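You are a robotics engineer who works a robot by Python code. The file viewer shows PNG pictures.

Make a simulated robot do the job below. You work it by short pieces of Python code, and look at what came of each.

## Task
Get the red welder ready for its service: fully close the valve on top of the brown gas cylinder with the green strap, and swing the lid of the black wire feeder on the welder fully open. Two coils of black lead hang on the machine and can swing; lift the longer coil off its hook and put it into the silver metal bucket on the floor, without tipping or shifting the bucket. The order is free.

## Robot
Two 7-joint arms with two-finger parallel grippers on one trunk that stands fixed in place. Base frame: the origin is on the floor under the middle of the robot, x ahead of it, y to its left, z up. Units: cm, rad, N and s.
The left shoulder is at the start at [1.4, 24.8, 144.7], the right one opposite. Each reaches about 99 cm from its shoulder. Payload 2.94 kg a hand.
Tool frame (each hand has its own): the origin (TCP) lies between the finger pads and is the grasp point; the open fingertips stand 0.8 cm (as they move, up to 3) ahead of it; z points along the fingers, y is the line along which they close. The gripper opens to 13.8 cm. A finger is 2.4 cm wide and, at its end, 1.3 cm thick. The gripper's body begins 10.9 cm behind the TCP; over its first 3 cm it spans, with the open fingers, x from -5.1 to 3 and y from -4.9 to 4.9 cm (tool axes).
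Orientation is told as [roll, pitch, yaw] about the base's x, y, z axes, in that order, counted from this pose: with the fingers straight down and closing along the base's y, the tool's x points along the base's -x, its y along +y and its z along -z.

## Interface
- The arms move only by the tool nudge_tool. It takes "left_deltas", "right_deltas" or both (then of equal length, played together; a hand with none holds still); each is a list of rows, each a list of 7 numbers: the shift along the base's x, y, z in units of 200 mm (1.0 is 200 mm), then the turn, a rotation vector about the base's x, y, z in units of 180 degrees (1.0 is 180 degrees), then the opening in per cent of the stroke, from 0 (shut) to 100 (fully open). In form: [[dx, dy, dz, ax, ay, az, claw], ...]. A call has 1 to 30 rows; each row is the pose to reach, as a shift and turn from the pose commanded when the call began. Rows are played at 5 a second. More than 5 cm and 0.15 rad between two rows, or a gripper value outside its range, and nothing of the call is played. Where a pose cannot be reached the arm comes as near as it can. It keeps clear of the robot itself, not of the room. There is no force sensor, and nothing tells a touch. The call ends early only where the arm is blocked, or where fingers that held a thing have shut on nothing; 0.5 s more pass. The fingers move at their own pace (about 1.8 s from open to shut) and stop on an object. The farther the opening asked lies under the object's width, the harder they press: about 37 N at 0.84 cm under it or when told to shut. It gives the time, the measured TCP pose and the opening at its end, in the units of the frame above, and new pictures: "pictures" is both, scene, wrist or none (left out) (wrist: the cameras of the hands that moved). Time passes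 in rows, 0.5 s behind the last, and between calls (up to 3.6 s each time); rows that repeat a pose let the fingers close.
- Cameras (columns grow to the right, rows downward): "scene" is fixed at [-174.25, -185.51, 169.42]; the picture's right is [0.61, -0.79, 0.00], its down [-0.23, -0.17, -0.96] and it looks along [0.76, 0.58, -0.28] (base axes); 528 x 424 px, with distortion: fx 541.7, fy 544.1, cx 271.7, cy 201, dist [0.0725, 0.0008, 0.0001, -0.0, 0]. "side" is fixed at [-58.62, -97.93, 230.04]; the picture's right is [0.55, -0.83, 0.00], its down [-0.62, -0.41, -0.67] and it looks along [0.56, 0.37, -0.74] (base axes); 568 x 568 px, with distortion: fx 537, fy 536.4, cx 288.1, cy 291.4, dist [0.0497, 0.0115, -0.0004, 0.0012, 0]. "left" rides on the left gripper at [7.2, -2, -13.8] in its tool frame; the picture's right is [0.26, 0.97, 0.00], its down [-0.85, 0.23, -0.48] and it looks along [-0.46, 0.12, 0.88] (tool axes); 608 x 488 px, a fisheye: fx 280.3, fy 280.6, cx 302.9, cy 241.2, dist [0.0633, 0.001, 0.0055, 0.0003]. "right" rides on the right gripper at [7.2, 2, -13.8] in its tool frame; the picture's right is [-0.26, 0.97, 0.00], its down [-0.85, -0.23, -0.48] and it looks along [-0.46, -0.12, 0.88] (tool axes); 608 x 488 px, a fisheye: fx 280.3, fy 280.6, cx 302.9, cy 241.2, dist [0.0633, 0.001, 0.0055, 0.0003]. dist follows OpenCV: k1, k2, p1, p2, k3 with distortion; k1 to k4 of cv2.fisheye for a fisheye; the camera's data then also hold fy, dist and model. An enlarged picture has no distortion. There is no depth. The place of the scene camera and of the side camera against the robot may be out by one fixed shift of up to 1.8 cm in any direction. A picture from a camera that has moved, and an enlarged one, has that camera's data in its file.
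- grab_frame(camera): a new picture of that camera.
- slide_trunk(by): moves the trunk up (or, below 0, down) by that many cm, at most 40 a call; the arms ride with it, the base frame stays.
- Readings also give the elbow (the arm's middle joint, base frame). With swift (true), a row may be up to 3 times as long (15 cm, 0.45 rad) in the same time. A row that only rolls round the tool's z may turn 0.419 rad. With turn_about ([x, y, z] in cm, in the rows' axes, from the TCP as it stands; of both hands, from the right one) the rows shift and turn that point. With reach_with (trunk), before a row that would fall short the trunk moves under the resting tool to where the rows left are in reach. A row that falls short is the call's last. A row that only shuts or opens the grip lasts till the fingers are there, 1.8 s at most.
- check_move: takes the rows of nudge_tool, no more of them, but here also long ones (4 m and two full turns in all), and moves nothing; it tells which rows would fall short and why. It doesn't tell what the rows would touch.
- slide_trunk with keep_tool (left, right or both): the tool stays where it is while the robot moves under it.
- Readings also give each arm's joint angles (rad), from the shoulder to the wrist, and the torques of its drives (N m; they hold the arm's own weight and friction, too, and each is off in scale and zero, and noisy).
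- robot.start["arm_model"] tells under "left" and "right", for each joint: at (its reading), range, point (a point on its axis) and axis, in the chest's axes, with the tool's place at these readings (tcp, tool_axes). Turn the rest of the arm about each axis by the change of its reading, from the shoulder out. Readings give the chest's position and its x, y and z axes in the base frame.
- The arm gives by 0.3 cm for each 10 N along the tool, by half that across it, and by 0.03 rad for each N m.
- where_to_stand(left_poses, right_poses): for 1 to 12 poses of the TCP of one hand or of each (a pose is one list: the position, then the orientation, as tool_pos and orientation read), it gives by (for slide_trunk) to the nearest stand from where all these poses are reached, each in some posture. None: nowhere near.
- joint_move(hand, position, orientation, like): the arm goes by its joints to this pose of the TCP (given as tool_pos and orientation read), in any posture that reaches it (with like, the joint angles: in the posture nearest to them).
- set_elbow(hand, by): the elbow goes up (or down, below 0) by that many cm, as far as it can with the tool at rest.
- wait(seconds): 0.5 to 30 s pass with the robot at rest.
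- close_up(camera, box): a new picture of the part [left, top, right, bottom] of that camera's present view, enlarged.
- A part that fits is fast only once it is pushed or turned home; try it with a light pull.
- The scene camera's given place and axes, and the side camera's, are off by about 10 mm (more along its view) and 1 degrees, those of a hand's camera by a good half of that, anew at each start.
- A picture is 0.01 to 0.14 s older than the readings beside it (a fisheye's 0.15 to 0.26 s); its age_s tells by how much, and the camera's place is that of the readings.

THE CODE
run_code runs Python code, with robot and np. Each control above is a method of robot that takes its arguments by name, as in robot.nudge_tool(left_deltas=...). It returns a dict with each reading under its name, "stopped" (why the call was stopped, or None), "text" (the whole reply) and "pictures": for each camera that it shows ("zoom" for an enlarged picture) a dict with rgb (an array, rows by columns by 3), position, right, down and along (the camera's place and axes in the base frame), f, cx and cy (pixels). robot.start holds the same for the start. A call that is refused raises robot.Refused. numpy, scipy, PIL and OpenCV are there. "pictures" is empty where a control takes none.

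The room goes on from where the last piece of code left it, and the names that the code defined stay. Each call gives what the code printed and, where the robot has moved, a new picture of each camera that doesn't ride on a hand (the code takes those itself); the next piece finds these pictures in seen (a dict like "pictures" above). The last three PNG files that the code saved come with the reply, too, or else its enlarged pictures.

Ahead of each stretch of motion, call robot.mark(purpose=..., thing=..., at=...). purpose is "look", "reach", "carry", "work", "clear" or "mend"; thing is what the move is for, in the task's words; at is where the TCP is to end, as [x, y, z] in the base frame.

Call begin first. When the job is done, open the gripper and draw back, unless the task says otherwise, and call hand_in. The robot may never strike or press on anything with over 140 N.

Request:
begin()

```text
The code runs in /workdir/runs/start0.
time_s: 0.0
left_tool_pos: [4.86, 34.07, 49.94]
left_orientation: [0.031, -0.1, -0.129]
left_grip_width: 13.8
left_joint angles: [-0.353, 0.094, -0.216, 0.735, 0.002, -0.281, 0.003]
left_joint torques: [-3.75, 2.88, 0.7, 2.67, -0.48, 0.13, -0.01]
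left_elbow: [-8.53, 27.19, 108.68]
right_tool_pos: [34.71, -37.32, 166.06]
right_orientation: [-0.002, -0.004, 0.002]
right_grip_width: 13.8
right_joint angles: [2.515, 0.01, 1.518, 1.723, 0.635, 2.011, 1.613]
right_joint torques: [15.85, 3.14, -5.34, -5.45, 0.93, -0.01, 0.02]
right_elbow: [24.48, -7.59, 174.42]
trunk travel left (down, up): [-61.7, 11.7]
chest position: [0.11, 0.0, 144.61]
chest axes: [[1.0, 0.0004, -0.0032], [-0.0004, 1.0, -0.0001], [0.0032, 0.0001, 1.0]]
at 0 s; pictures: scene, side
```

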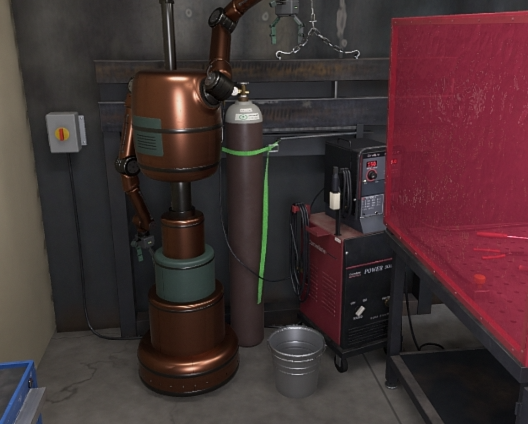

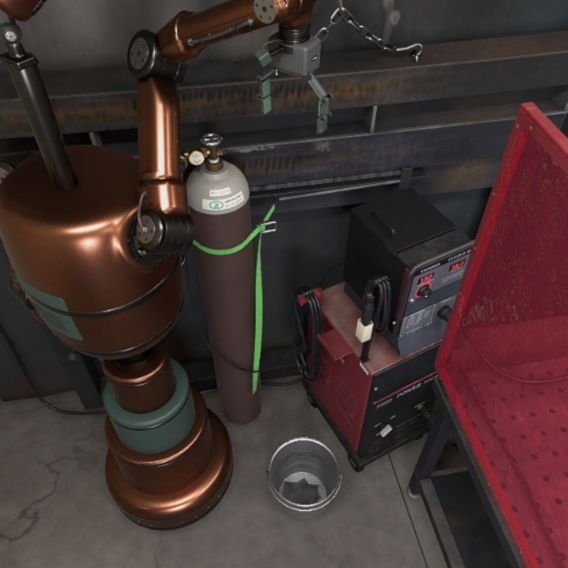

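```python
import json
from PIL import Image
print(robot.start.keys())
print(robot.start['arm_model'])
print(robot.start['text'])
def sv(p,name):
    Image.fromarray(np.asarray(p['rgb']).astype(np.uint8)).save(name)
r=robot.close_up(camera='side',box=[270,160,490,380]); z1=r['pictures']['zoom']; sv(z1,'z1.png'); print({k:v for k,v in z1.items() if k!='rgb'}, z1['rgb'].shape)
r=robot.close_up(camera='scene',box=[270,120,430,320]); z2=r['pictures']['zoom']; sv(z2,'z2.png')
r=robot.grab_frame(camera='right'); w=r['pictures']['right']; sv(w,'w.png'); print({k:v for k,v in w.items() if k!='rgb'})
```

```text
dict_keys(['stopped', 'text', 'time_s', 'left_tool_pos', 'left_orientation', 'left_grip_width', 'left_joint angles', 'left_joint torques', 'left_elbow', 'right_tool_pos', 'right_orientation', 'right_grip_width', 'right_joint angles', 'right_joint torques', 'right_elbow', 'trunk travel left (down, up)', 'chest position', 'chest axes', 'pictures', 'arm_model'])
{'left': {'at': [-0.35325, 0.09355, -0.21572, 0.73496, 0.00087, -0.28082, 0.00419], 'range': [[-1.15192, 2.96706], [-0.40143, 2.56563], [-2.56563, 2.56563], [0.03491, 2.51327], [-2.86234, 2.86234], [-2.00713, 2.00713], [-3.00197, 3.00197]], 'point': [[1.99, 17.48, 0.02], [1.23, 24.84, 0.14], [-2.57, 25.69, -10.39], [-8.49, 27.31, -36.07], [-7.27, 27.52, -47.5], [2.37, 33.56, -69.09], [2.94, 33.66, -74.56]], 'axis': [[0.0, -0.9553, -0.2956], [0.9383, 0.1023, -0.3304], [0.3385, -0.0755, 0.9379], [-0.1315, -0.9908, -0.0323], [-0.3736, 0.0193, 0.9274], [-0.1307, -0.9909, -0.032], [-0.1045, -0.0183, 0.9944]], 'slides': [False, False, False, False, False, False, False], 'tcp': [5.05, 34.03, -94.64], 'tool_axes': [[-0.9864, 0.1291, -0.1013], [0.1266, 0.9915, 0.0316], [0.1045, 0.0183, -0.9944]]}, 'right': {'at': [2.51502, 0.01047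, 1.51774, 1.72316, 0.63495, 2.00992, 1.61303], 'range': [[-1.15192, 2.96706], [-0.40143, 2.56563], [-2.56563, 2.56563], [0.03491, 2.51327], [-2.86234, 2.86234], [-2.00713, 2.00713], [-3.00197, 3.00197]], 'point': [[1.99, -17.5, 0.01], [3.27, -23.73, 3.79], [9.58, -18.09, 11.17], [24.7, -7.58, 30.09], [26.93, -16.41, 37.13], [34.35, -37.35, 47.2], [34.38, -37.36, 41.7]], 'axis': [[0.0, -0.9554, 0.2954], [0.8101, -0.1732, -0.5601], [0.5619, 0.5021, 0.6574], [0.8178, -0.2179, -0.5326], [0.0375, -0.9034, 0.4271], [0.999, 0.0436, 0.0046], [0.0047, -0.0019, -1.0]], 'slides': [False, False, False, False, False, False, False], 'tcp': [34.48, -37.4, 21.5], 'tool_axes': [[-1.0, -0.0013, -0.0047], [-0.0013, 1.0, -0.0019], [0.0047, -0.0019, -1.0]]}}
time_s: 0.0
left_tool_pos: [4.86, 34.07, 49.94]
left_orientation: [0.031, -0.1, -0.129]
left_grip_width: 13.8
left_joint angles: [-0.353, 0.094, -0.216, 0.735, 0.002, -0.281, 0.003]
left_joint torques: [-3.75, 2.88, 0.7, 2.67, -0.48, 0.13, -0.01]
left_elbow: [-8.53, 27.19, 108.68]
right_tool_pos: [34.71, -37.32, 166.06]
right_orientation: [-0.002, -0.004, 0.002]
right_grip_width: 13.8
right_joint angles: [2.515, 0.01, 1.518, 1.723, 0.635, 2.011, 1.613]
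right_joint torques: [15.85, 3.14, -5.34, -5.45, 0.93, -0.01, 0.02]
right_elbow: [24.48, -7.59, 174.42]
trunk travel left (down, up): [-61.7, 11.7]
chest position: [0.11, 0.0, 144.61]
chest axes: [[1.0, 0.0004, -0.0032], [-0.0004, 1.0, -0.0001], [0.0032, 0.0001, 1.0]]
{'position': array([-58.62, -97.93, 230.04]), 'right': array([ 0.5505, -0.8348,  0.    ]), 'down': array([-0.6209, -0.4095, -0.6684]), 'along': array([ 0.558 ,  0.368 , -0.7438]), 'f': 1387.9, 'cx': 48.6, 'cy': 338.9, 'age_s': 0.023} (568, 568, 3)
{'position': array([ 27.54, -35.4 , 179.74]), 'right': array([ 0.2609,  0.9654, -0.0017]), 'down': array([ 0.8485, -0.2285,  0.4772]), 'along': array([ 0.4604, -0.1258, -0.8788]), 'f': 280.3, 'cx': 302.9, 'cy': 241.2, 'fy': 280.6, 'dist': array([0.0633, 0.001 , 0.0055, 0.0003]), 'model': 'fisheye', 'age_s': 0.249}
at 0 s; pictures: z1.png, z2.png, w.png
```

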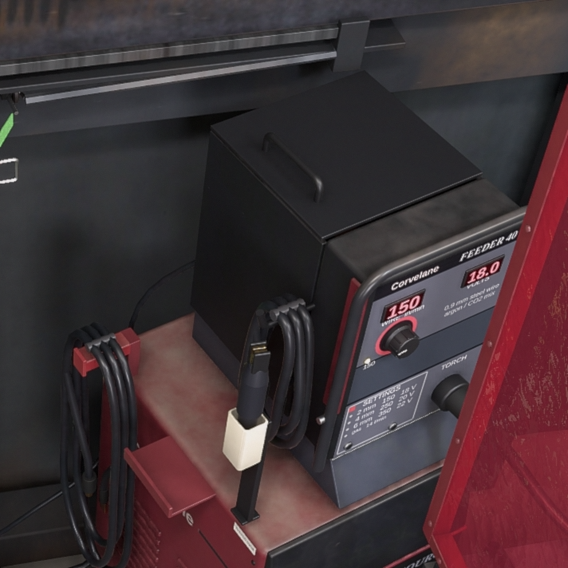

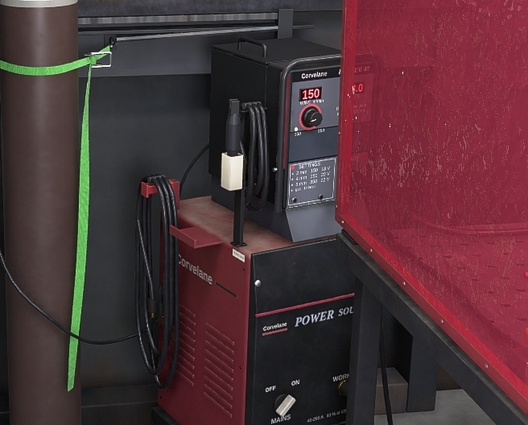

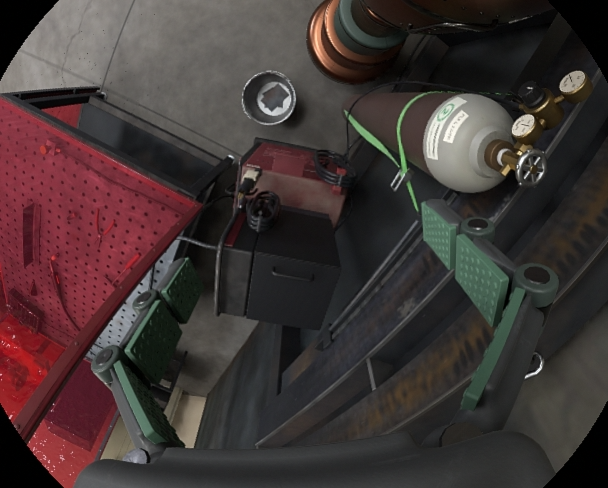

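```python
import cv2
P={}
P['scene0']=robot.start['pictures']['scene'];P['side0']=robot.start['pictures']['side'];P['z1']=z1;P['z2']=z2;P['w0']=w
for k in ['scene0','side0']: print({a:v for a,v in P[k].items() if a!='rgb'})
def cu(cam,box,name,save=True):
    r=robot.close_up(camera=cam,box=box); p=r['pictures']['zoom']; P[name]=p
    if save: sv(p,name+'.png')
    return p
def gf(cam,name,save=True):
    r=robot.grab_frame(camera=cam); p=r['pictures'][cam]; P[name]=p
    if save: sv(p,name+'.png')
    return p
def KD(p):
    K=np.array([[p['f'],0,p['cx']],[0,p.get('fy',p['f']),p['cy']],[0,0,1.]])
    return K,p.get('dist',None)
def Rm(p):
    R=np.array([p['right'],p['down'],p['along']],float).T
    u,s,vt=np.linalg.svd(R); return u@vt
def ray(p,uv):
    if isinstance(p,str): p=P[p]
    K,D=KD(p); pt=np.array([[uv]],float)
    if D is None: x=np.linalg.solve(K,[uv[0],uv[1],1.])[:2]
    elif p.get('model')=='fisheye': x=cv2.fisheye.undistortPoints(pt,K,np.array(D,float))[0,0]
    else: x=cv2.undistortPoints(pt,K,np.array(D,float))[0,0]
    d=Rm(p)@np.array([x[0],x[1],1.]); return np.array(p['position'],float),d/np.linalg.norm(d)
def proj(p,X):
    if isinstance(p,str): p=P[p]
    X=np.atleast_2d(np.array(X,float)); c=(X-p['position'])@Rm(p); K,D=KD(p)
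    if D is None: return (c[:,:2]/c[:,2:])*[K[0,0],K[1,1]]+K[:2,2]
    if p.get('model')=='fisheye': return cv2.fisheye.projectPoints(c[None],np.zeros(3),np.zeros(3),K,np.array(D,float))[0][0]
    return cv2.projectPoints(c,np.zeros(3),np.zeros(3),K,np.array(D,float))[0][:,0]
def tri(*obs):
    A=np.zeros((3,3));b=np.zeros(3);rs=[]
    for p,uv in obs:
        o,d=ray(p,uv);M=np.eye(3)-np.outer(d,d);A+=M;b+=M@o;rs.append((o,d))
    X=np.linalg.solve(A,b)
    return X.round(2),[round(float(np.linalg.norm(np.cross(X-o,d))),2) for o,d in rs]
def onplane(p,uv,val,ax=2):
    o,d=ray(p,uv); return (o+d*(val-o[ax])/d[ax]).round(2)
cu('right',[190,130,400,340],'w1');cu('right',[470,60,608,200],'w2');cu('side',[160,110,260,210],'z3')
```

```text
{'position': array([-174.25, -185.51,  169.42]), 'right': array([ 0.6075, -0.7943,  0.    ]), 'down': array([-0.2258, -0.1727, -0.9587]), 'along': array([ 0.7616,  0.5824, -0.2843]), 'f': 541.7, 'cx': 271.7, 'cy': 201.0, 'fy': 544.1, 'dist': array([ 0.0725,  0.0008,  0.0001, -0.    ,  0.    ]), 'model': 'radial', 'age_s': 0.051}
{'position': array([-58.62, -97.93, 230.04]), 'right': array([ 0.5505, -0.8348,  0.    ]), 'down': array([-0.6209, -0.4095, -0.6684]), 'along': array([ 0.558 ,  0.368 , -0.7438]), 'f': 537.0, 'cx': 288.1, 'cy': 291.4, 'fy': 536.4, 'dist': array([ 0.0497,  0.0115, -0.0004,  0.0012,  0.    ]), 'model': 'radial', 'age_s': 0.023}
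at 0 s; pictures: w1.png, w2.png, z3.png
```

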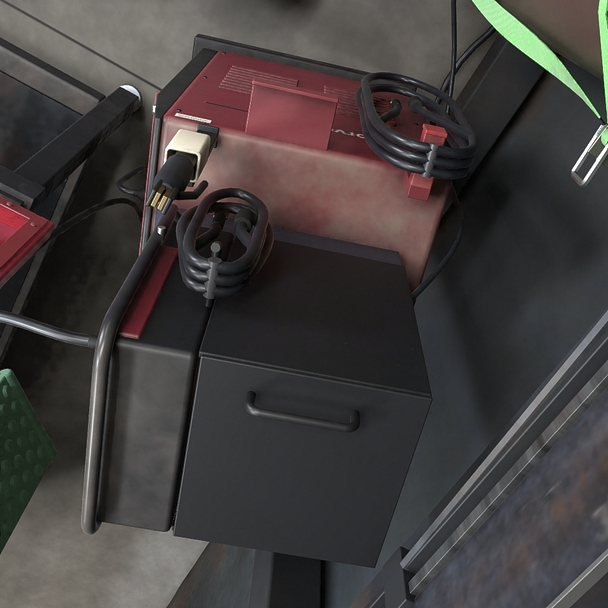

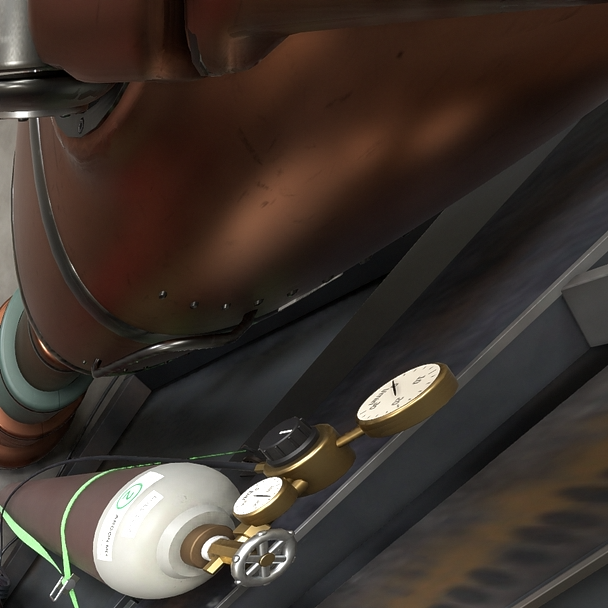

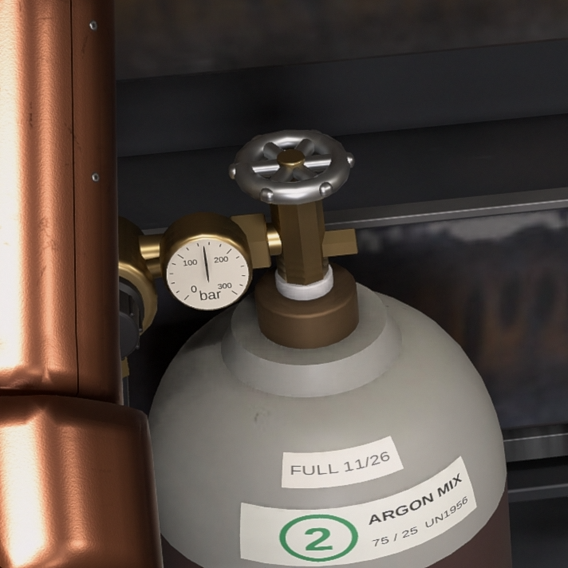

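```python
cu('right',[495,130,565,200],'w3');cu('scene',[215,65,285,135],'z4');cu('scene',[260,190,360,320],'z5')
```

```text
at 0 s; pictures: w3.png, z4.png, z5.png
```

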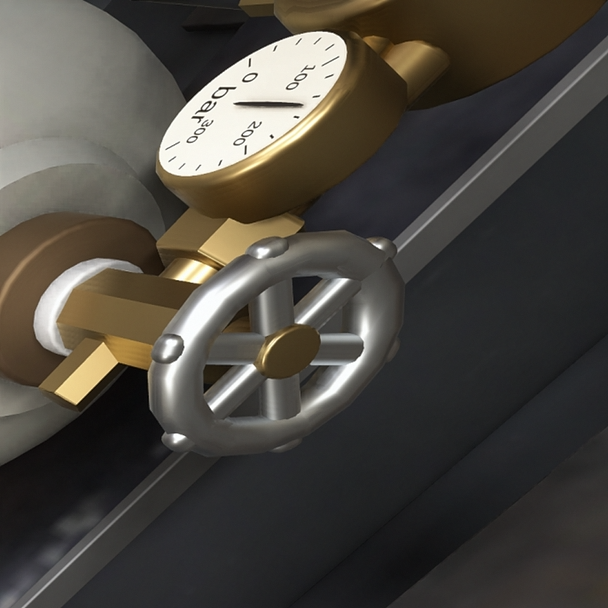

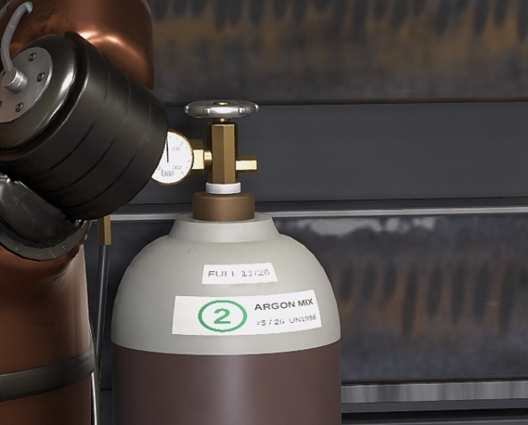

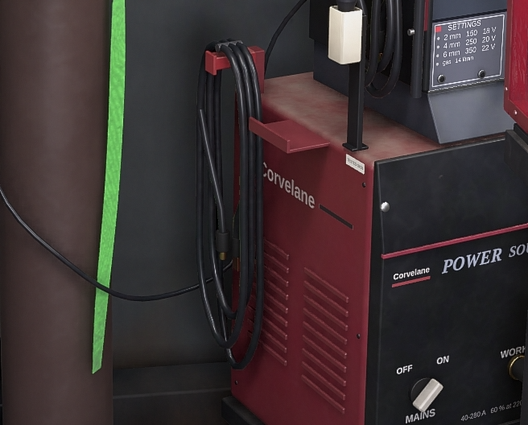

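```python
cu('right',[300,135,370,205],'w4');cu('side',[275,270,365,390],'z6');gf('left','l0')
```

```text
at 0 s; pictures: w4.png, z6.png, l0.png
```

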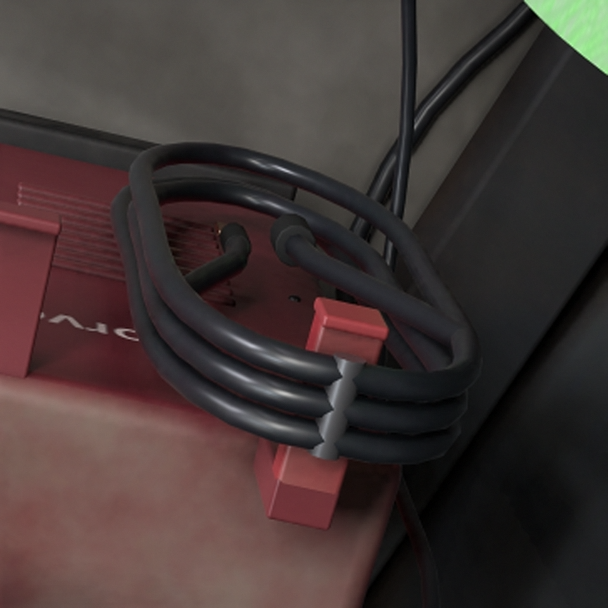

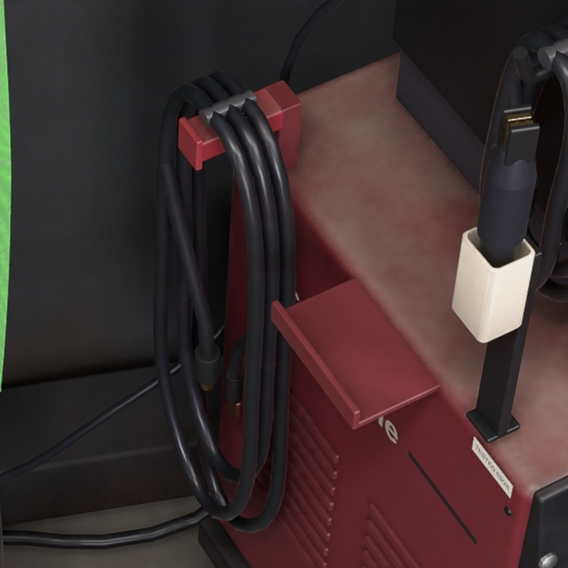

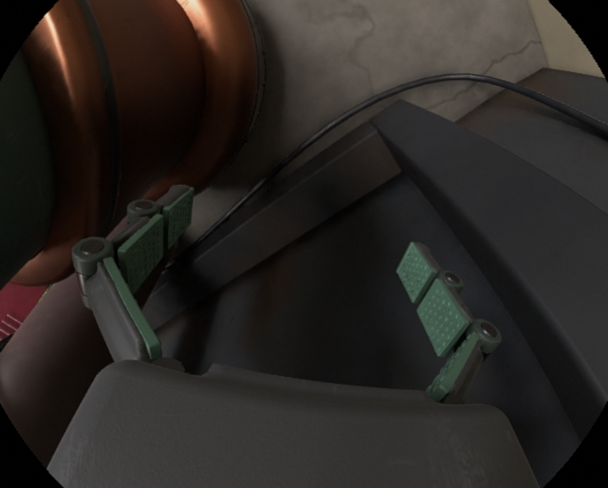

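```python
print('wheel',tri(('z3',(291,157)),('w3',(290,351)),('z4',(222,102))))
print('wheel',tri(('z3',(291,157)),('w3',(290,351))),tri(('z4',(222,102)),('w3',(290,351))),tri(('z4',(222,102)),('z3',(291,157))))
print('lid near-front',tri(('z1',(324,240)),('w1',(200,354)),('z2',(266,65))))
print('lid near-back',tri(('z1',(211,127)),('w1',(432,397)),('z2',(212,46))))
print('lid far-back',tri(('z1',(364,70)),('w1',(376,567))))
print('lid far-front',tri(('z1',(482,174)),('w1',(174,536))))
print('handle front foot',tri(('z1',(319,198)),('w1',(251,396)),('z2',(264,57))))
print('handle back foot',tri(('z1',(267,148)),('w1',(355,414)),('z2',(239,49))))
print('hook lip top front',tri(('z6',(195,146)),('w4',(316,310)),('z5',(216,58))))
print('tie',tri(('z6',(228,103)),('w4',(338,410)),('z5',(229,43))))
print('bucket',tri(('side0',(304,473)),('w0',(269,98)),('scene0',(297,342))))
cu('side',[255,425,355,525],'z7');cu('scene',[255,315,345,405],'z8');cu('right',[230,60,310,140],'w5')
```

```text
wheel (array([ 40.44,  -5.7 , 147.74]), [1.63, 1.33, 2.29])
wheel (array([ 43.07,  -3.91, 144.59]), [0.53, 0.53]) (array([ 40.93,  -4.62, 148.09]), [1.64, 1.64]) (array([ 36.63,  -8.28, 149.06]), [1.51, 1.51])
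lid near-front (array([ 59.28, -57.88, 116.42]), [2.28, 1.38, 1.76])
lid near-back (array([ 69.5 , -36.86, 117.17]), [2.32, 1.47, 1.72])
lid far-back (array([ 97.65, -48.21, 111.53]), [0.8, 0.8])
lid far-front (array([ 85.35, -70.38, 112.21]), [0.96, 0.96])
handle front foot (array([ 64.79, -54.32, 117.15]), [2.33, 1.41, 1.81])
handle back foot (array([ 69.41, -44.77, 117.36]), [2.36, 1.45, 1.81])
hook lip top front (array([ 51.93, -30.05,  83.5 ]), [2.02, 1.52, 1.62])
tie (array([ 55.84, -30.18,  85.1 ]), [2.25, 1.6, 1.85])
bucket (array([ 20.29, -52.99,  26.71]), [2.67, 1.78, 1.5])
at 0 s; pictures: z7.png, z8.png, w5.png
```

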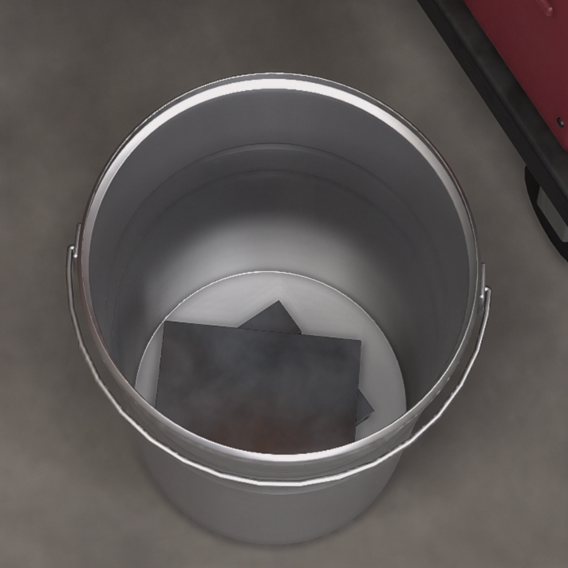

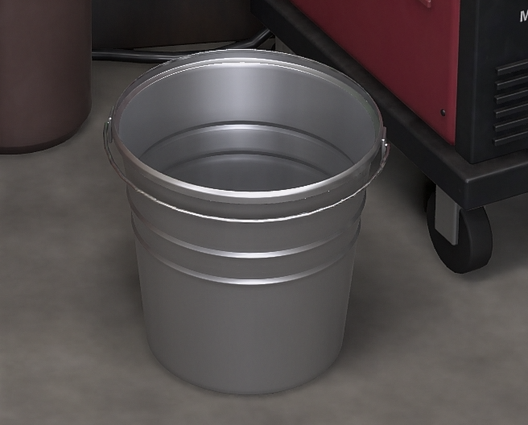

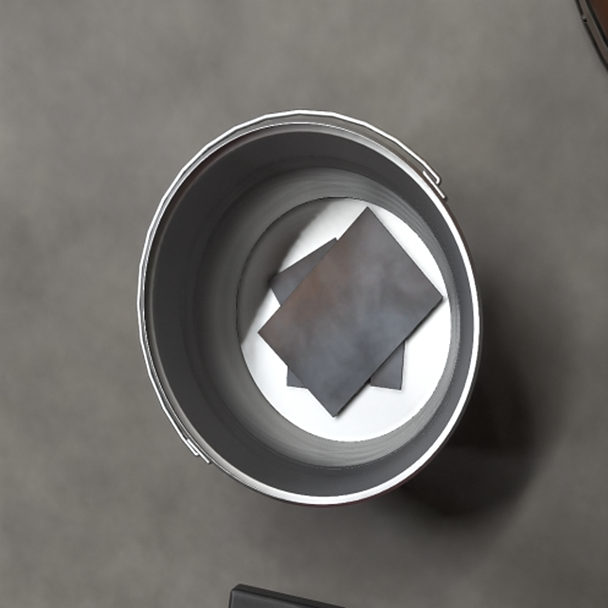

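```python
cu('side',[240,30,350,140],'g1');cu('scene',[250,0,330,64],'g2');cu('scene',[110,215,180,275],'g3')
T=np.array([34.71,-37.32,166.06])
for k in ['g1','g2']: print(proj(k,[T+[0,6.9,-.8],T+[0,-6.9,-.8]]))
print(proj('w0',[T+[0,6.9,-.8],T+[0,-6.9,-.8]]))
```

```text
[[137.82812554 403.52609279]
 [400.6513999  494.87924751]]
[[197.1041966  316.39160943]
 [361.22678285 318.45414933]]
[[418.74681702 207.20719978]
 [198.78049697 259.91787118]]
at 0 s; pictures: g1.png, g2.png, g3.png
```

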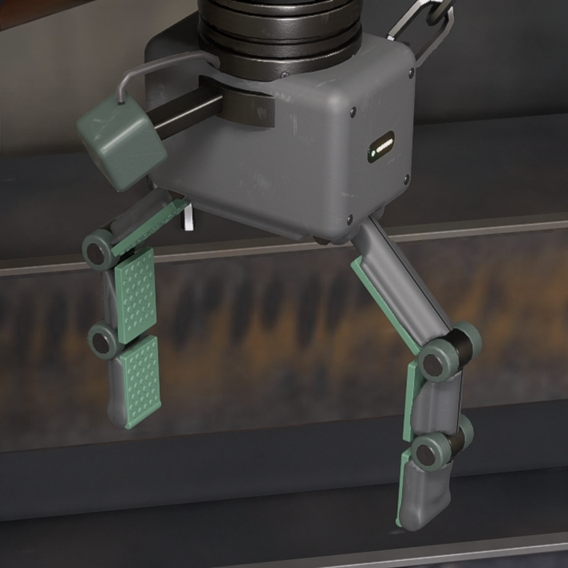

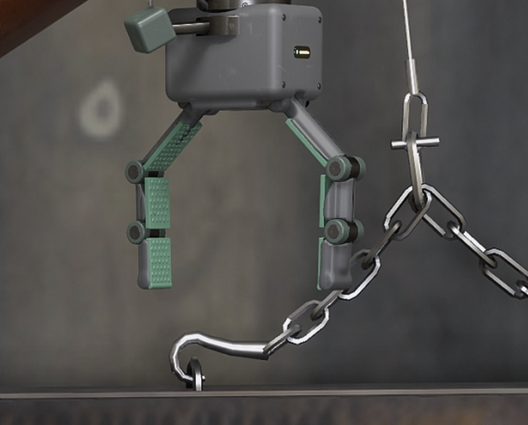

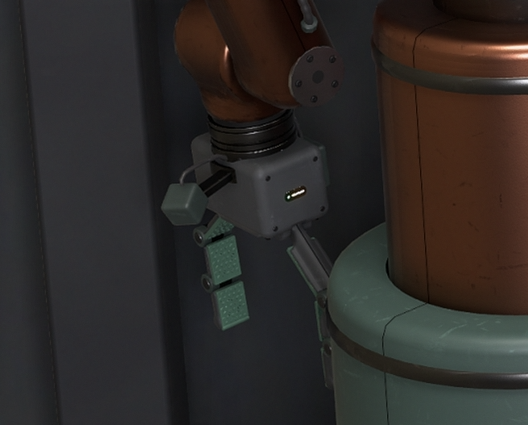

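```python
cu('right',[400,185,520,335],'f1');cu('right',[110,245,230,395],'f2');cu('side',[330,170,480,320],'z9')
```

```text
at 0 s; pictures: f1.png, f2.png, z9.png
```

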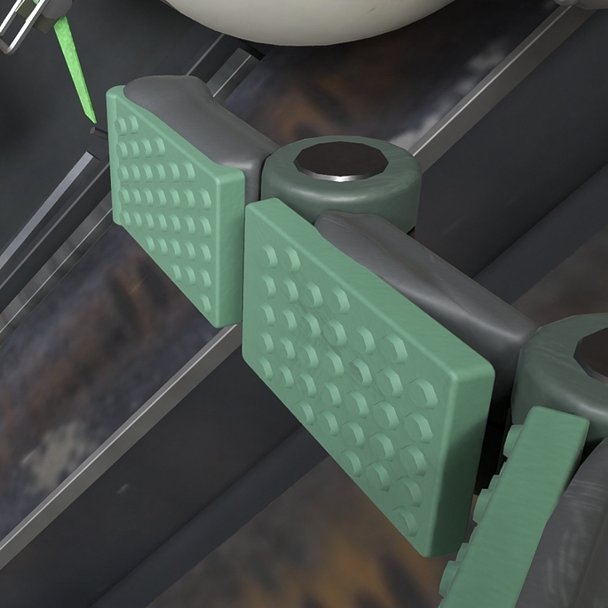

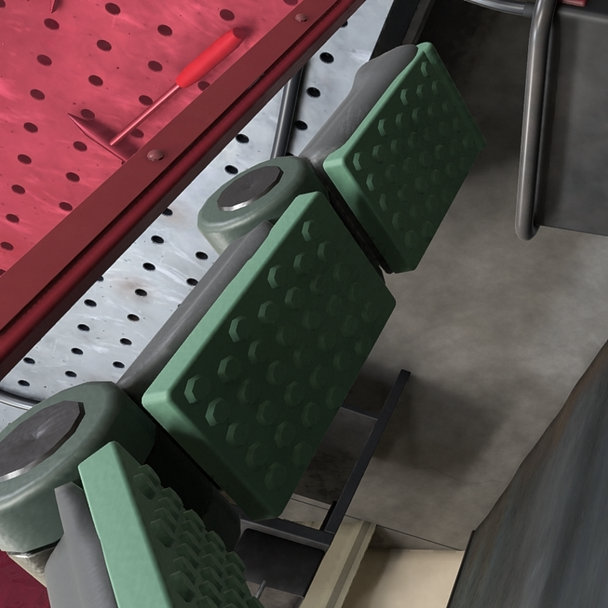

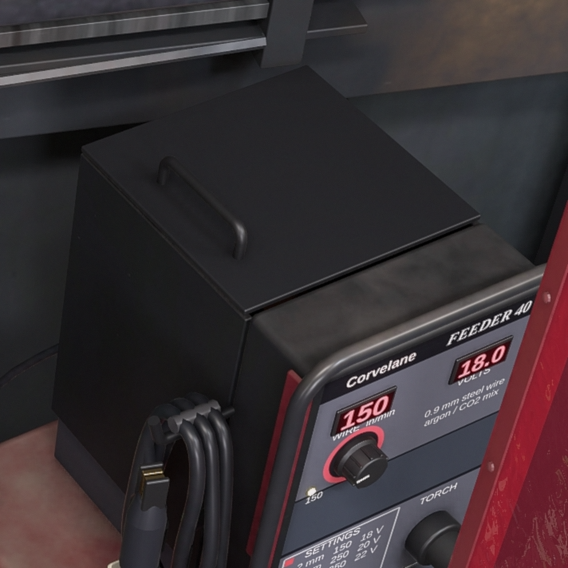

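```python
from scipy.spatial.transform import Rotation as Rot
from scipy.optimize import least_squares
R0=np.diag([-1.,1,-1])
def o2R(o): return Rot.from_euler('xyz',o).as_matrix()@R0
def R2o(R): return Rot.from_matrix(R@R0).as_euler('xyz')
S=dict(robot.start)
print(o2R(S['left_orientation']).T)
CAM={}
for k in ['scene0','z2','z4','z5','z8','g2','g3']: CAM[k]=('scene',np.eye(3))
for k in ['side0','z1','z3','z6','z7','z9','g1']: CAM[k]=('side',np.eye(3))
for k in ['w0','w1','w2','w3','w4','w5','f1','f2']: CAM[k]=('right',o2R(S['right_orientation']))
CAM['l0']=('left',o2R(S['left_orientation']))
def reg(cam,name): CAM[name]=(cam,o2R(S[cam+'_orientation']) if cam in('left','right') else np.eye(3))
def cu(cam,box,name,save=True):
    r=robot.close_up(camera=cam,box=[int(b) for b in box]); p=r['pictures']['zoom']; P[name]=p; reg(cam,name)
    if save: sv(p,name+'.png')
def gf(cam,name,save=True):
    r=robot.grab_frame(camera=cam); p=r['pictures'][cam]; P[name]=p; reg(cam,name)
    if save: sv(p,name+'.png')
COR={c:np.zeros(6) for c in ['scene','side','right','left']}
def cp(name,cor=None):
    cor=cor or COR
    p=dict(P[name]); c,Rt=CAM[name]; v=cor[c]
    dR=Rot.from_rotvec(Rt@v[3:]).as_matrix()
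    p['position']=np.array(p['position'])+Rt@v[:3]
    for a in ['right','down','along']: p[a]=dR@p[a]
    return p
def ctri(*obs): return tri(*[(cp(n),uv) for n,uv in obs])
def cproj(n,X): return proj(cp(n),X)
def cplane(n,uv,val,ax=2): return onplane(cp(n),uv,val,ax)
Rr=o2R(S['right_orientation']);Rl=o2R(S['left_orientation']);TL=np.array(S['left_tool_pos'])
known=[('g1',(144,417),T+Rr@[0,6.9,.8]),('g1',(413,512),T+Rr@[0,-6.9,.8]),('g2',(161,287),T+Rr@[0,6.9,.8]),('g2',(330,288),T+Rr@[0,-6.9,.8]),
('g3',(235,324),TL+Rl@[0,6.9,.8]),('f1',(110,155),T+Rr@[0,6.9,.8]),('f2',(459,93),T+Rr@[0,-6.9,.8])]
free={'wheel':[('z3',(291,157)),('w3',(290,351)),('z4',(222,102))],
'lnf':[('z1',(324,240)),('w1',(200,354)),('z2',(266,65))],
'lnb':[('z1',(211,127)),('w1',(432,397)),('z2',(212,46))],
'lfb':[('z1',(364,70)),('w1',(376,567))],'lff':[('z1',(482,174)),('w1',(174,536))],
'hf':[('z1',(319,198)),('w1',(251,396)),('z2',(264,57))],'hb':[('z1',(267,148)),('w1',(355,414)),('z2',(239,49))],
'lip':[('z6',(195,146)),('w4',(316,310)),('z5',(216,58))],'tie':[('z6',(228,103)),('w4',(338,410)),('z5',(229,43))],
'ear1':[('z7',(74,249)),('z8',(108,121)),('w5',(436,177))],'ear2':[('z7',(487,289)),('z8',(386,142)),('w5',(196,453))],
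'pl1':[('z7',(164,321)),('w5',(367,207))],'pl2':[('z7',(361,341)),('w5',(258,333))]}
del free['pl1'],free['pl2']
def ba():
    names=list(free); cams=['scene','side','right']
    x0=np.concatenate([COR[c] for c in cams]+[ctri(*free[n])[0] for n in names])
    def res(x):
        cor={c:x[6*i:6*i+6] for i,c in enumerate(cams)}; out=[]; cache={}
        def rr(n,uv,X,s):
            if n not in cache: cache[n]=cp(n,cor)
            o,d=ray(cache[n],uv); D=np.linalg.norm(X-o); return np.cross(X-o,d)/(s+0.0006*D)
        for c in cams:
            k=.6 if c=='right' else 1
            out+= [cor[c][:3]/(0.5 if c=='right' else 1.4),cor[c][3:]/(0.014*k)]
        for n,uv,X in known: out.append(rr(n,uv,X,.1))
        pts={n:x[18+3*i:21+3*i] for i,n in enumerate(names)}
        for n in names:
            for pn,uv in free[n]: out.append(rr(pn,uv,pts[n],.05))
        out.append(np.array([pts[a][2]-pts['lnf'][2] for a in['lnb','lfb','lff']])/.3)
        return np.concatenate(out)
    s=least_squares(res,x0)
    for i,c in enumerate(cams): COR[c]=s.x[6*i:6*i+6]; print(c,COR[c].round(4))
    print('cost',s.cost)
    for n in names: print(n,ctri(*free[n]))
    for n,uv,X in known: print(n,(cproj(n,X)-uv).round(1))
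ba()
```

```text
[[-0.98673671  0.12799984 -0.09983342]
 [ 0.12551208  0.99161263  0.03084019]
 [ 0.10294362  0.01790085 -0.9945261 ]]
scene [-0.6978 -0.176   0.2443 -0.0029  0.0083 -0.0104]
side [ 1.0998  0.7988 -0.9697 -0.0018 -0.0084  0.0069]
right [ 0.484   0.1524  0.7494  0.005   0.0009 -0.0029]
cost 11.52490717817469
wheel (array([ 41.18,  -5.86, 146.64]), [0.04, 0.04, 0.06])
lnf (array([ 60.93, -58.13, 114.62]), [0.12, 0.04, 0.1])
lnb (array([ 71.78, -36.66, 114.9 ]), [0.06, 0.1, 0.09])
lfb (array([ 94.3 , -47.8 , 114.62]), [0.03, 0.03])
lff (array([ 83.2 , -69.28, 114.7 ]), [0.16, 0.16])
hf (array([ 66.68, -54.49, 115.19]), [0.16, 0.06, 0.2])
hb (array([ 71.61, -44.74, 115.18]), [0.14, 0.01, 0.13])
lip (array([ 53.26, -30.14,  81.64]), [0.29, 0.07, 0.25])
tie (array([ 57.29, -30.23,  83.13]), [0.03, 0.01, 0.02])
ear1 (array([ 14.77, -40.6 ,  24.5 ]), [0.09, 0.05, 0.14])
ear2 (array([ 28.44, -65.92,  24.52]), [0.08, 0.04, 0.06])
g1 [[2.7 0.3]]
g1 [[-0.8 -1. ]]
g2 [[1.2 0.6]]
g2 [[-3.5  0.8]]
g3 [[0.5 0.6]]
f1 [[-0.6 -2.1]]
f2 [[ 0.8 -0.4]]
at 0 s; pictures: none, as the robot has not moved
```

```python
AM=robot.start['arm_model']
def fk(q,hand='right',chest=None,pts=False):
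    m=AM[hand]; R=np.eye(3); t=np.zeros(3); J=[]
    for i in range(7):
        a=np.array(m['axis'][i]);a=a/np.linalg.norm(a);p=np.array(m['point'][i])
        J.append(R@p+t)
        Ri=Rot.from_rotvec(a*(q[i]-m['at'][i])).as_matrix()
        t=R@(p-Ri@p)+t; R=R@Ri
    cpos=np.array(S['chest position']) if chest is None else np.array(chest); C=np.array(S['chest axes']).T
    X=C@(R@np.array(m['tcp'])+t)+cpos; Rt=C@R@np.array(m['tool_axes']).T
    if pts: return X,Rt,[C@j+cpos for j in J]
    return X,Rt
def ik(X,R,q0,hand='right',chest=None,w=0.02):
    rg=np.array(AM[hand]['range']); q0=np.clip(q0,rg[:,0]+1e-4,rg[:,1]-1e-4)
    def f(q):
        x,r=fk(q,hand,chest); return np.concatenate([(x-X),30*Rot.from_matrix(r@R.T).as_rotvec(),w*(q-q0)])
    s=least_squares(f,q0,bounds=(rg[:,0],rg[:,1])); return s.x.round(3),round(float(np.linalg.norm(s.fun[:6])),2)
# wheel bumps
for a,b in [((267,194),(167,348)),((326,189),(177,440)),((232,171),(268,248))]:
    print('bump',ctri(('z3',a),('w3',b)))
for b in [(167,348),(177,440),(268,248),(381,248)]: 
    X=cplane('w3',b,146.0); d=X[:2]-[41.18,-5.86]; print(X,np.linalg.norm(d),np.degrees(np.arctan2(d[1],d[0])))
print('gauge1 centre',ctri(('z3',(207,273)),('w3',(252,103)),('z4',(168,158))))
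print(P['z3']['f'],P['z4']['f'],P['w3']['f'])
print('handle top corners',ctri(('z9',(240,226)),('w1',(251,410))),ctri(('z9',(167,161)),('w1',(355,427))))
u=np.array([.895,-.446,0]);u/=np.linalg.norm(u);v=np.array([-u[1],u[0],0]);ez=np.array([0,0,1.])
for pose in [[41.2,-5.9,148,0,0,0],[95,-61,136,0,0,0],[85,-57,136,0,0,0],[92,-60,130,0,-1.4,-.46]]:
    print(pose,robot.where_to_stand(right_poses=[pose])['text'])
cu('scene',[325,125,385,170],'z10');cu('right',[255,250,335,300],'w6')
```

```text
bump (array([ 41.64,  -4.78, 143.15]), [1.14, 1.14])
bump (array([ 45.22,  -4.42, 142.11]), [0.11, 0.11])
bump (array([ 38.38,  -5.49, 146.41]), [0.99, 0.99])
[ 40.57  -8.48 146.  ] 2.690074348414928 -103.10636656846296
[ 43.3   -7.79 146.  ] 2.866932158248602 -42.31401920556608
[ 38.55  -6.41 146.  ] 2.6868941177500862 -168.18821951757047
[ 39.29  -3.62 146.  ] 2.9308189981641655 130.15599962491933
gauge1 centre (array([ 35.7 ,  -4.5 , 142.47]), [0.01, 0.01, 0.01])
3060.2 3326.6 1189.6
handle top corners (array([ 66.42, -54.16, 118.23]), [0.03, 0.03]) (array([ 71.73, -44.82, 117.21]), [0.02, 0.02])
[41.2, -5.9, 148, 0, 0, 0] by: 0.0
[95, -61, 136, 0, 0, 0] by: None
[85, -57, 136, 0, 0, 0] by: None
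[92, -60, 130, 0, -1.4, -0.46] by: -20.0
at 0 s; pictures: scene, side, z10.png, w6.png
```

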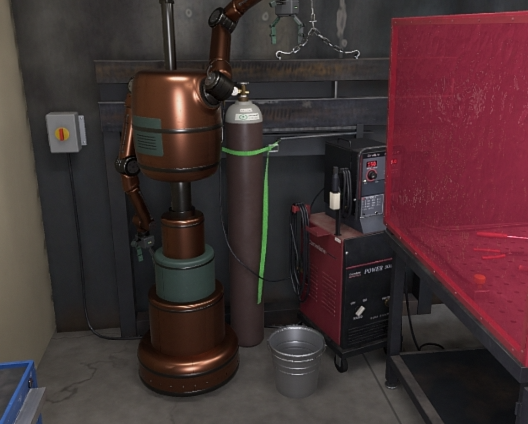

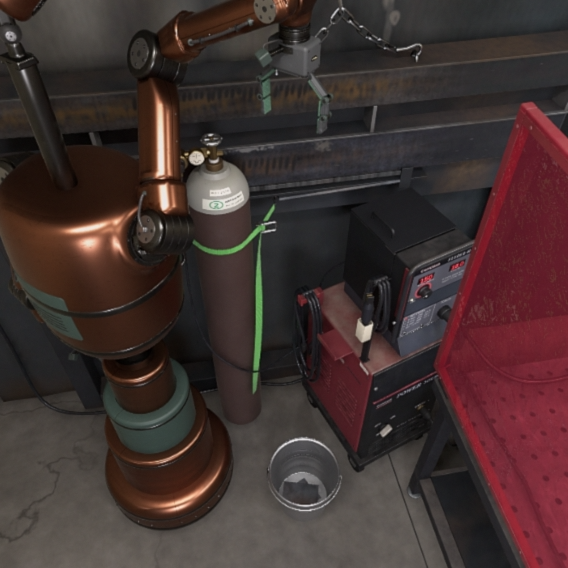

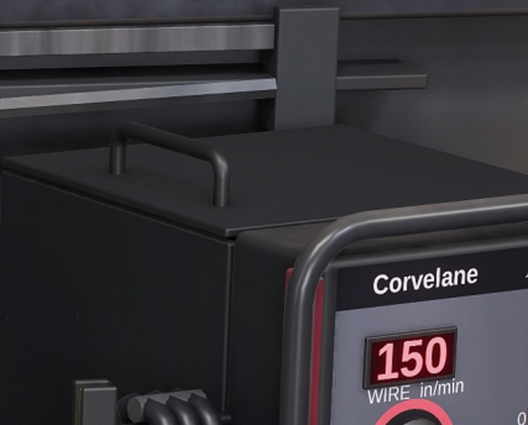

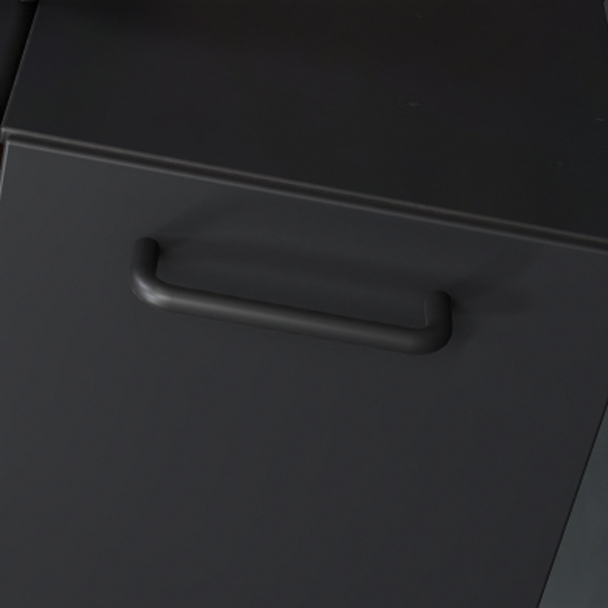

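```python
W=np.array([41.18,-5.86,146.0])
for b in [(232,171),(267,194),(326,189),(350,160)]:
    X=cplane('z3',b,146.15); d=X[:2]-W[:2]; print(X,np.linalg.norm(d).round(2),np.degrees(np.arctan2(d[1],d[0])).round(1))
for obs in [[('side0',(375,106)),('w0',(375,391)),('scene0',(337,82))],[('side0',(372,131)),('w0',(369,358)),('scene0',(337,98))],[('side0',(341,8)),('scene0',(313,30))]]:
    X,e=ctri(*obs); print(X,e,'v from wheel',(X-W)@v,'u',(X-W)@u)
def vplane(n,uv,p0,nrm):
    o,d=ray(cp(n),uv); return (o+d*((np.array(p0)-o)@nrm)/(d@nrm)).round(2)
nn=np.array([.76,.64,0])
for b in [(186,109),(258,109),(222,100),(222,118)]: print(vplane('z4',b,W,nn))
print('gauge top',vplane('z4',(170,131),[36.2,-4,142],nn))
print('regulator knob',ctri(('w2',(285,433)),('z3',(105,320))))
g1=np.array([35.7,-4.5,142.47])
for nrm in [v,np.array([.76,.64,0]),np.array([.85,.52,0])]: print('gauge2',vplane('w2',(399,392),g1,nrm))
def rows_from(poses,X0,R0_):
    return [list((np.array(X)-X0)/20)+list(Rot.from_matrix(R@R0_.T).as_rotvec()/np.pi)+[float(np.clip(g/13.8*100,0,100))] for X,R,g in poses]
q=np.array(S['right_joint angles'])
for s in np.linspace(0,1,11):
    X=T+(W+[0,0,8]-T)*s; q,e=ik(X,o2R([0,0,s*np.radians(254)]),q); print(round(s,1),q,e)
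```

```text
[ 39.12  -3.78 146.15] 2.93 134.7
[ 38.52  -6.5  146.15] 2.74 -166.5
[ 40.48  -8.59 146.15] 2.82 -104.4
[ 43.16  -7.94 146.15] 2.87 -46.4
[ 85.52 -34.4  144.93] [0.36, 0.22, 0.2] v from wheel -5.767830153499331 u 52.414686256052164
[ 85.35 -34.52 136.26] [0.2, 0.43, 0.54] v from wheel -5.951055558728519 u 52.31605334633841
[ 80.65 -22.01 171.4 ] [0.23, 0.23] v from wheel 3.149462910526312 u 42.52980464774344
[ 39.22  -3.53 146.13]
[ 43.06  -8.09 146.08]
[ 41.15  -5.82 146.83]
[ 41.13  -5.8  145.37]
gauge top [ 36.36  -4.19 144.58]
regulator knob (array([ 30.65,  -2.26, 141.69]), [0.06, 0.06])
gauge2 [ 29.38  -1.35 149.14]
gauge2 [ 29.66   2.67 145.6 ]
gauge2 [ 29.83   5.1  143.46]
0.0 [2.524 0.012 1.53  1.719 0.631 2.007 1.625] 0.0
0.1 [ 2.618 -0.052  1.67   1.767  0.612  1.95   1.303] 0.0
0.2 [ 2.712 -0.099  1.815  1.807  0.601  1.897  0.982] 0.0
0.3 [ 2.805 -0.129  1.965  1.837  0.597  1.846  0.663] 0.0
0.4 [ 2.894 -0.14   2.12   1.859  0.596  1.793  0.346] 0.0
0.5 [ 2.967 -0.142  2.263  1.872  0.602  1.746  0.021] 0.0
0.6 [ 2.967 -0.21   2.295  1.889  0.66   1.764 -0.387] 0.0
0.7 [ 2.967 -0.275  2.329  1.896  0.72   1.784 -0.79 ] 0.0
0.8 [ 2.967 -0.336  2.362  1.894  0.782  1.805 -1.188] 0.0
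0.9 [ 2.967 -0.394  2.396  1.883  0.844  1.826 -1.579] 0.0
1.0 [ 2.967 -0.401  2.465  1.836  0.886  1.824 -1.94 ] 0.7
at 0 s; pictures: none, as the robot has not moved
```

```python
for b in [(190,124),(375,104),(560,80)]: print('flange',cplane('side0',b,145.3))
for b in [(97,82),(337,81),(385,80)]: print('flange',cplane('scene0',b,145.3))
for b in [(258,445),(369,357),(606,110)]: print('flange low',cplane('w0',b,136.3))
rg=np.array(AM['right']['range'])
rng=np.random.default_rng(0)
def sols(X,R,n=30,chest=None):
    out=[]
    for i in range(n):
        q,e=ik(X,R,rng.uniform(rg[:,0],rg[:,1]),w=0.001,chest=chest)
        if e<.1: out.append((round(min((q-rg[:,0])[:6].min(),(rg[:,1]-q)[:6].min()),2),q,fk(q,chest=chest,pts=True)[2][3].round(0)))
    out.sort(key=lambda t:-t[0]); return out
for s in sols(W+[0,0,2],o2R([0,0,0])): print(s)
rows=rows_from([(T+(W+[0,0,8]-T)*s,o2R([0,0,s*np.radians(170)]),13.8) for s in np.linspace(0,1,21)[1:]],T,Rr)
print(robot.check_move(right_deltas=rows)['text'])
```

```text
flange [ 44.85   5.19 145.3 ]
flange [ 85.46 -34.   145.3 ]
flange [130.64 -76.19 145.3 ]
flange [  5.25  64.14 145.3 ]
flange [ 87.12 -33.69 145.3 ]
flange [106.37 -52.61 145.3 ]
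flange low [130.74 -81.03 136.3 ]
flange low [ 84.28 -34.27 136.3 ]
flange low [ 36.28  23.51 136.3 ]
(np.float64(0.46), array([ 2.241,  0.979, -1.676,  1.699, -0.865,  1.55 , -2.062]), array([ 29., -38., 172.]))
(np.float64(0.19), array([ 1.896,  0.903, -1.172,  1.667, -1.098,  1.817, -1.88 ]), array([ 35., -39., 164.]))
(np.float64(0.0), array([ 1.688,  0.8  , -0.718,  2.01 ,  2.104, -2.007,  1.755]), array([ 38., -38., 158.]))
(np.float64(0.0), array([ 1.688,  0.8  , -0.718,  2.01 ,  2.104, -2.007,  1.755]), array([ 38., -38., 158.]))
(np.float64(0.0), array([ 1.688,  0.8  , -0.719,  2.01 ,  2.104, -2.007,  1.755]), array([ 38., -38., 158.]))
(np.float64(0.0), array([ 1.719,  0.789, -0.888,  1.649, -1.24 ,  2.007, -1.792]), array([ 38., -37., 158.]))
(np.float64(0.0), array([ 1.719,  0.788, -0.888,  1.649, -1.24 ,  2.007, -1.792]), array([ 38., -37., 158.]))
right hand would fall short: row 19, 20 (row 19: joint 1, 2 at its end (1 is at the shoulder); short by 0.7 cm and 0.052 rad; another posture of the arm reaches the last pose; with reach_with the robot looks for a place from which the rows are in reach)
at 0 s; pictures: scene, side
```

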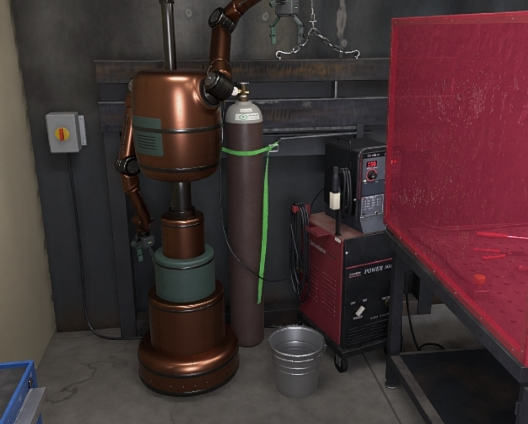

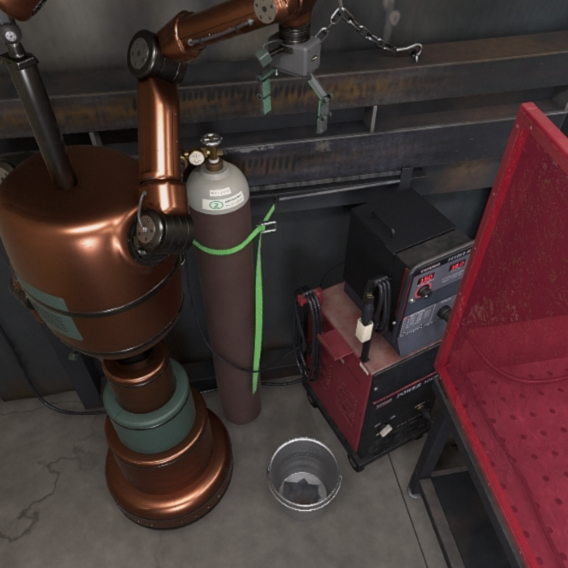

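```python
nw=np.array([.742,.67,0])
q0=np.array(S['right_joint angles'])
for yaw in [14,74]:
    qg,e=ik(W+[0,0,12],o2R([0,0,np.radians(yaw)]),np.array([2.241,0.979,-1.676,1.699,-0.865,1.55,-2.3]),w=.001); print(yaw,qg,e)
qg,e=ik(W+[-2,-4,13],o2R([0,0,np.radians(14)]),np.array([2.241,0.979,-1.676,1.699,-0.865,1.55,-2.3]))
for s in np.linspace(0,1,11):
    X,R,J=fk(q0+(qg-q0)*s,pts=True); print(round(s,1),X.round(0),R[:,2].round(2),'elb',J[3].round(0),'wr',J[5].round(0),(X@nw).round(0))
print('same posture')
for dz in [0,6,11]:
  for h in [8,2]:
    ch=np.array(S['chest position'])+[0,0,dz]
    for seed in [[2.7,-.2,2.3,1.9,.7,1.7,-1],[2.4,-.3,2.0,1.9,1,1.9,-1]]:
        q,e=ik(W+[0,0,h],o2R([0,0,np.radians(254)]),np.array(seed),chest=ch); print(dz,h,q,e,fk(q,chest=ch,pts=True)[2][3].round(0))
```

```text
14 [ 2.344  0.947 -1.639  1.474 -0.786  1.758 -2.386] 0.0
74 [ 1.926  0.83  -0.942  1.556 -1.093  2.007 -3.002] 4.29
0.0 [ 35. -37. 166.] [ 0. -0. -1.] elb [ 25.  -8. 175.] wr [ 35. -37. 192.] 1.0
0.1 [ 24. -43. 171.] [-0.01 -0.12 -0.99] elb [ 25. -11. 176.] wr [ 24. -40. 197.] -11.0
0.2 [ 12. -44. 175.] [-0.07 -0.19 -0.98] elb [ 25. -14. 178.] wr [ 14. -39. 200.] -21.0
0.3 [  1. -40. 177.] [-0.16 -0.19 -0.97] elb [ 25. -17. 179.] wr [  5. -35. 201.] -26.0
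0.4 [ -7. -32. 177.] [-0.24 -0.13 -0.96] elb [ 25. -20. 179.] wr [ -1. -29. 202.] -27.0
0.5 [ -9. -22. 177.] [-0.28 -0.03 -0.96] elb [ 25. -23. 179.] wr [ -2. -21. 202.] -21.0
0.6 [ -6. -11. 176.] [-0.26  0.08 -0.96] elb [ 25. -26. 179.] wr [  1. -13. 201.] -12.0
0.7 [  2.  -3. 174.] [-0.19  0.16 -0.97] elb [ 25. -29. 179.] wr [  7.  -7. 199.] -0.0
0.8 [ 15.   1. 170.] [-0.09  0.17 -0.98] elb [ 25. -33. 178.] wr [ 17.  -4. 196.] 11.0
0.9 [ 28.  -2. 165.] [-0.02  0.11 -0.99] elb [ 25. -36. 176.] wr [ 28.  -5. 191.] 20.0
1.0 [ 39. -10. 159.] [ 0. -0. -1.] elb [ 25. -40. 175.] wr [ 39. -10. 185.] 22.0
same posture
0 8 [ 2.967 -0.401  2.465  1.836  0.886  1.824 -1.94 ] 0.7 [ 10.   7. 170.]
0 8 [ 2.967 -0.401  2.465  1.836  0.886  1.824 -1.94 ] 0.7 [ 10.   7. 170.]
0 2 [ 2.967 -0.401  2.566  1.946  0.92   1.704 -1.966] 2.07 [ 10.   7. 170.]
0 2 [ 2.967 -0.401  2.566  1.946  0.92   1.704 -1.966] 2.07 [ 10.   7. 170.]
6 8 [ 2.967 -0.401  2.566  1.946  0.92   1.704 -1.966] 2.07 [ 10.   7. 176.]
6 8 [ 2.967 -0.401  2.566  1.946  0.92   1.704 -1.966] 2.07 [ 10.   7. 176.]
6 2 [ 2.867 -0.401  2.566  2.003  0.979  1.654 -2.039] 5.12 [ 13.   6. 175.]
6 2 [ 2.867 -0.401  2.566  2.003  0.979  1.654 -2.039] 5.12 [ 13.   6. 175.]
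11 8 [ 2.885 -0.401  2.566  1.994  0.968  1.663 -2.027] 4.63 [ 13.   6. 180.]
11 8 [ 2.885 -0.401  2.566  1.994  0.968  1.663 -2.027] 4.63 [ 13.   6. 180.]
11 2 [ 2.771 -0.401  2.566  2.04   1.039  1.612 -2.103] 7.42 [ 16.   6. 178.]
11 2 [ 2.771 -0.401  2.566  2.04   1.039  1.612 -2.103] 7.42 [ 16.   6. 178.]
at 0 s; pictures: none, as the robot has not moved
```

```python
def upd(r,show=True):
    for k,val in r.items():
        if k not in('pictures','text'): S[k]=val
    if show: print('t',r.get('time_s'),'stop',r.get('stopped'),'| pos',r.get('right_tool_pos'),'ori',r.get('right_orientation'),'w',r.get('right_grip_width'),'\n q',r.get('right_joint angles'),'tau',r.get('right_joint torques'),'elb',r.get('right_elbow'),'chest',r.get('chest position'))
    return r
X1=[38.5,-10.0,160.0]
qg,e=ik(np.array(X1),o2R([0,0,np.radians(14)]),np.array([2.241,0.979,-1.676,1.699,-0.865,1.55,-2.3])); print(qg,e)
robot.mark(purpose='reach',thing='valve on top of the brown gas cylinder',at=[41.2,-5.9,148.0])
try:
    r=upd(robot.joint_move(hand='right',position=X1,orientation=[0,0,float(np.radians(14))],like=[float(a) for a in qg])); print(r['text'])
    gf('right','v0')
except robot.Refused as ex: print('refused',ex)
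```

```text
[ 2.374  1.06  -1.621  1.545 -0.774  1.815 -2.39 ] 0.0
refused it found no way there; nothing moved
at 0 s; pictures: scene, side
```

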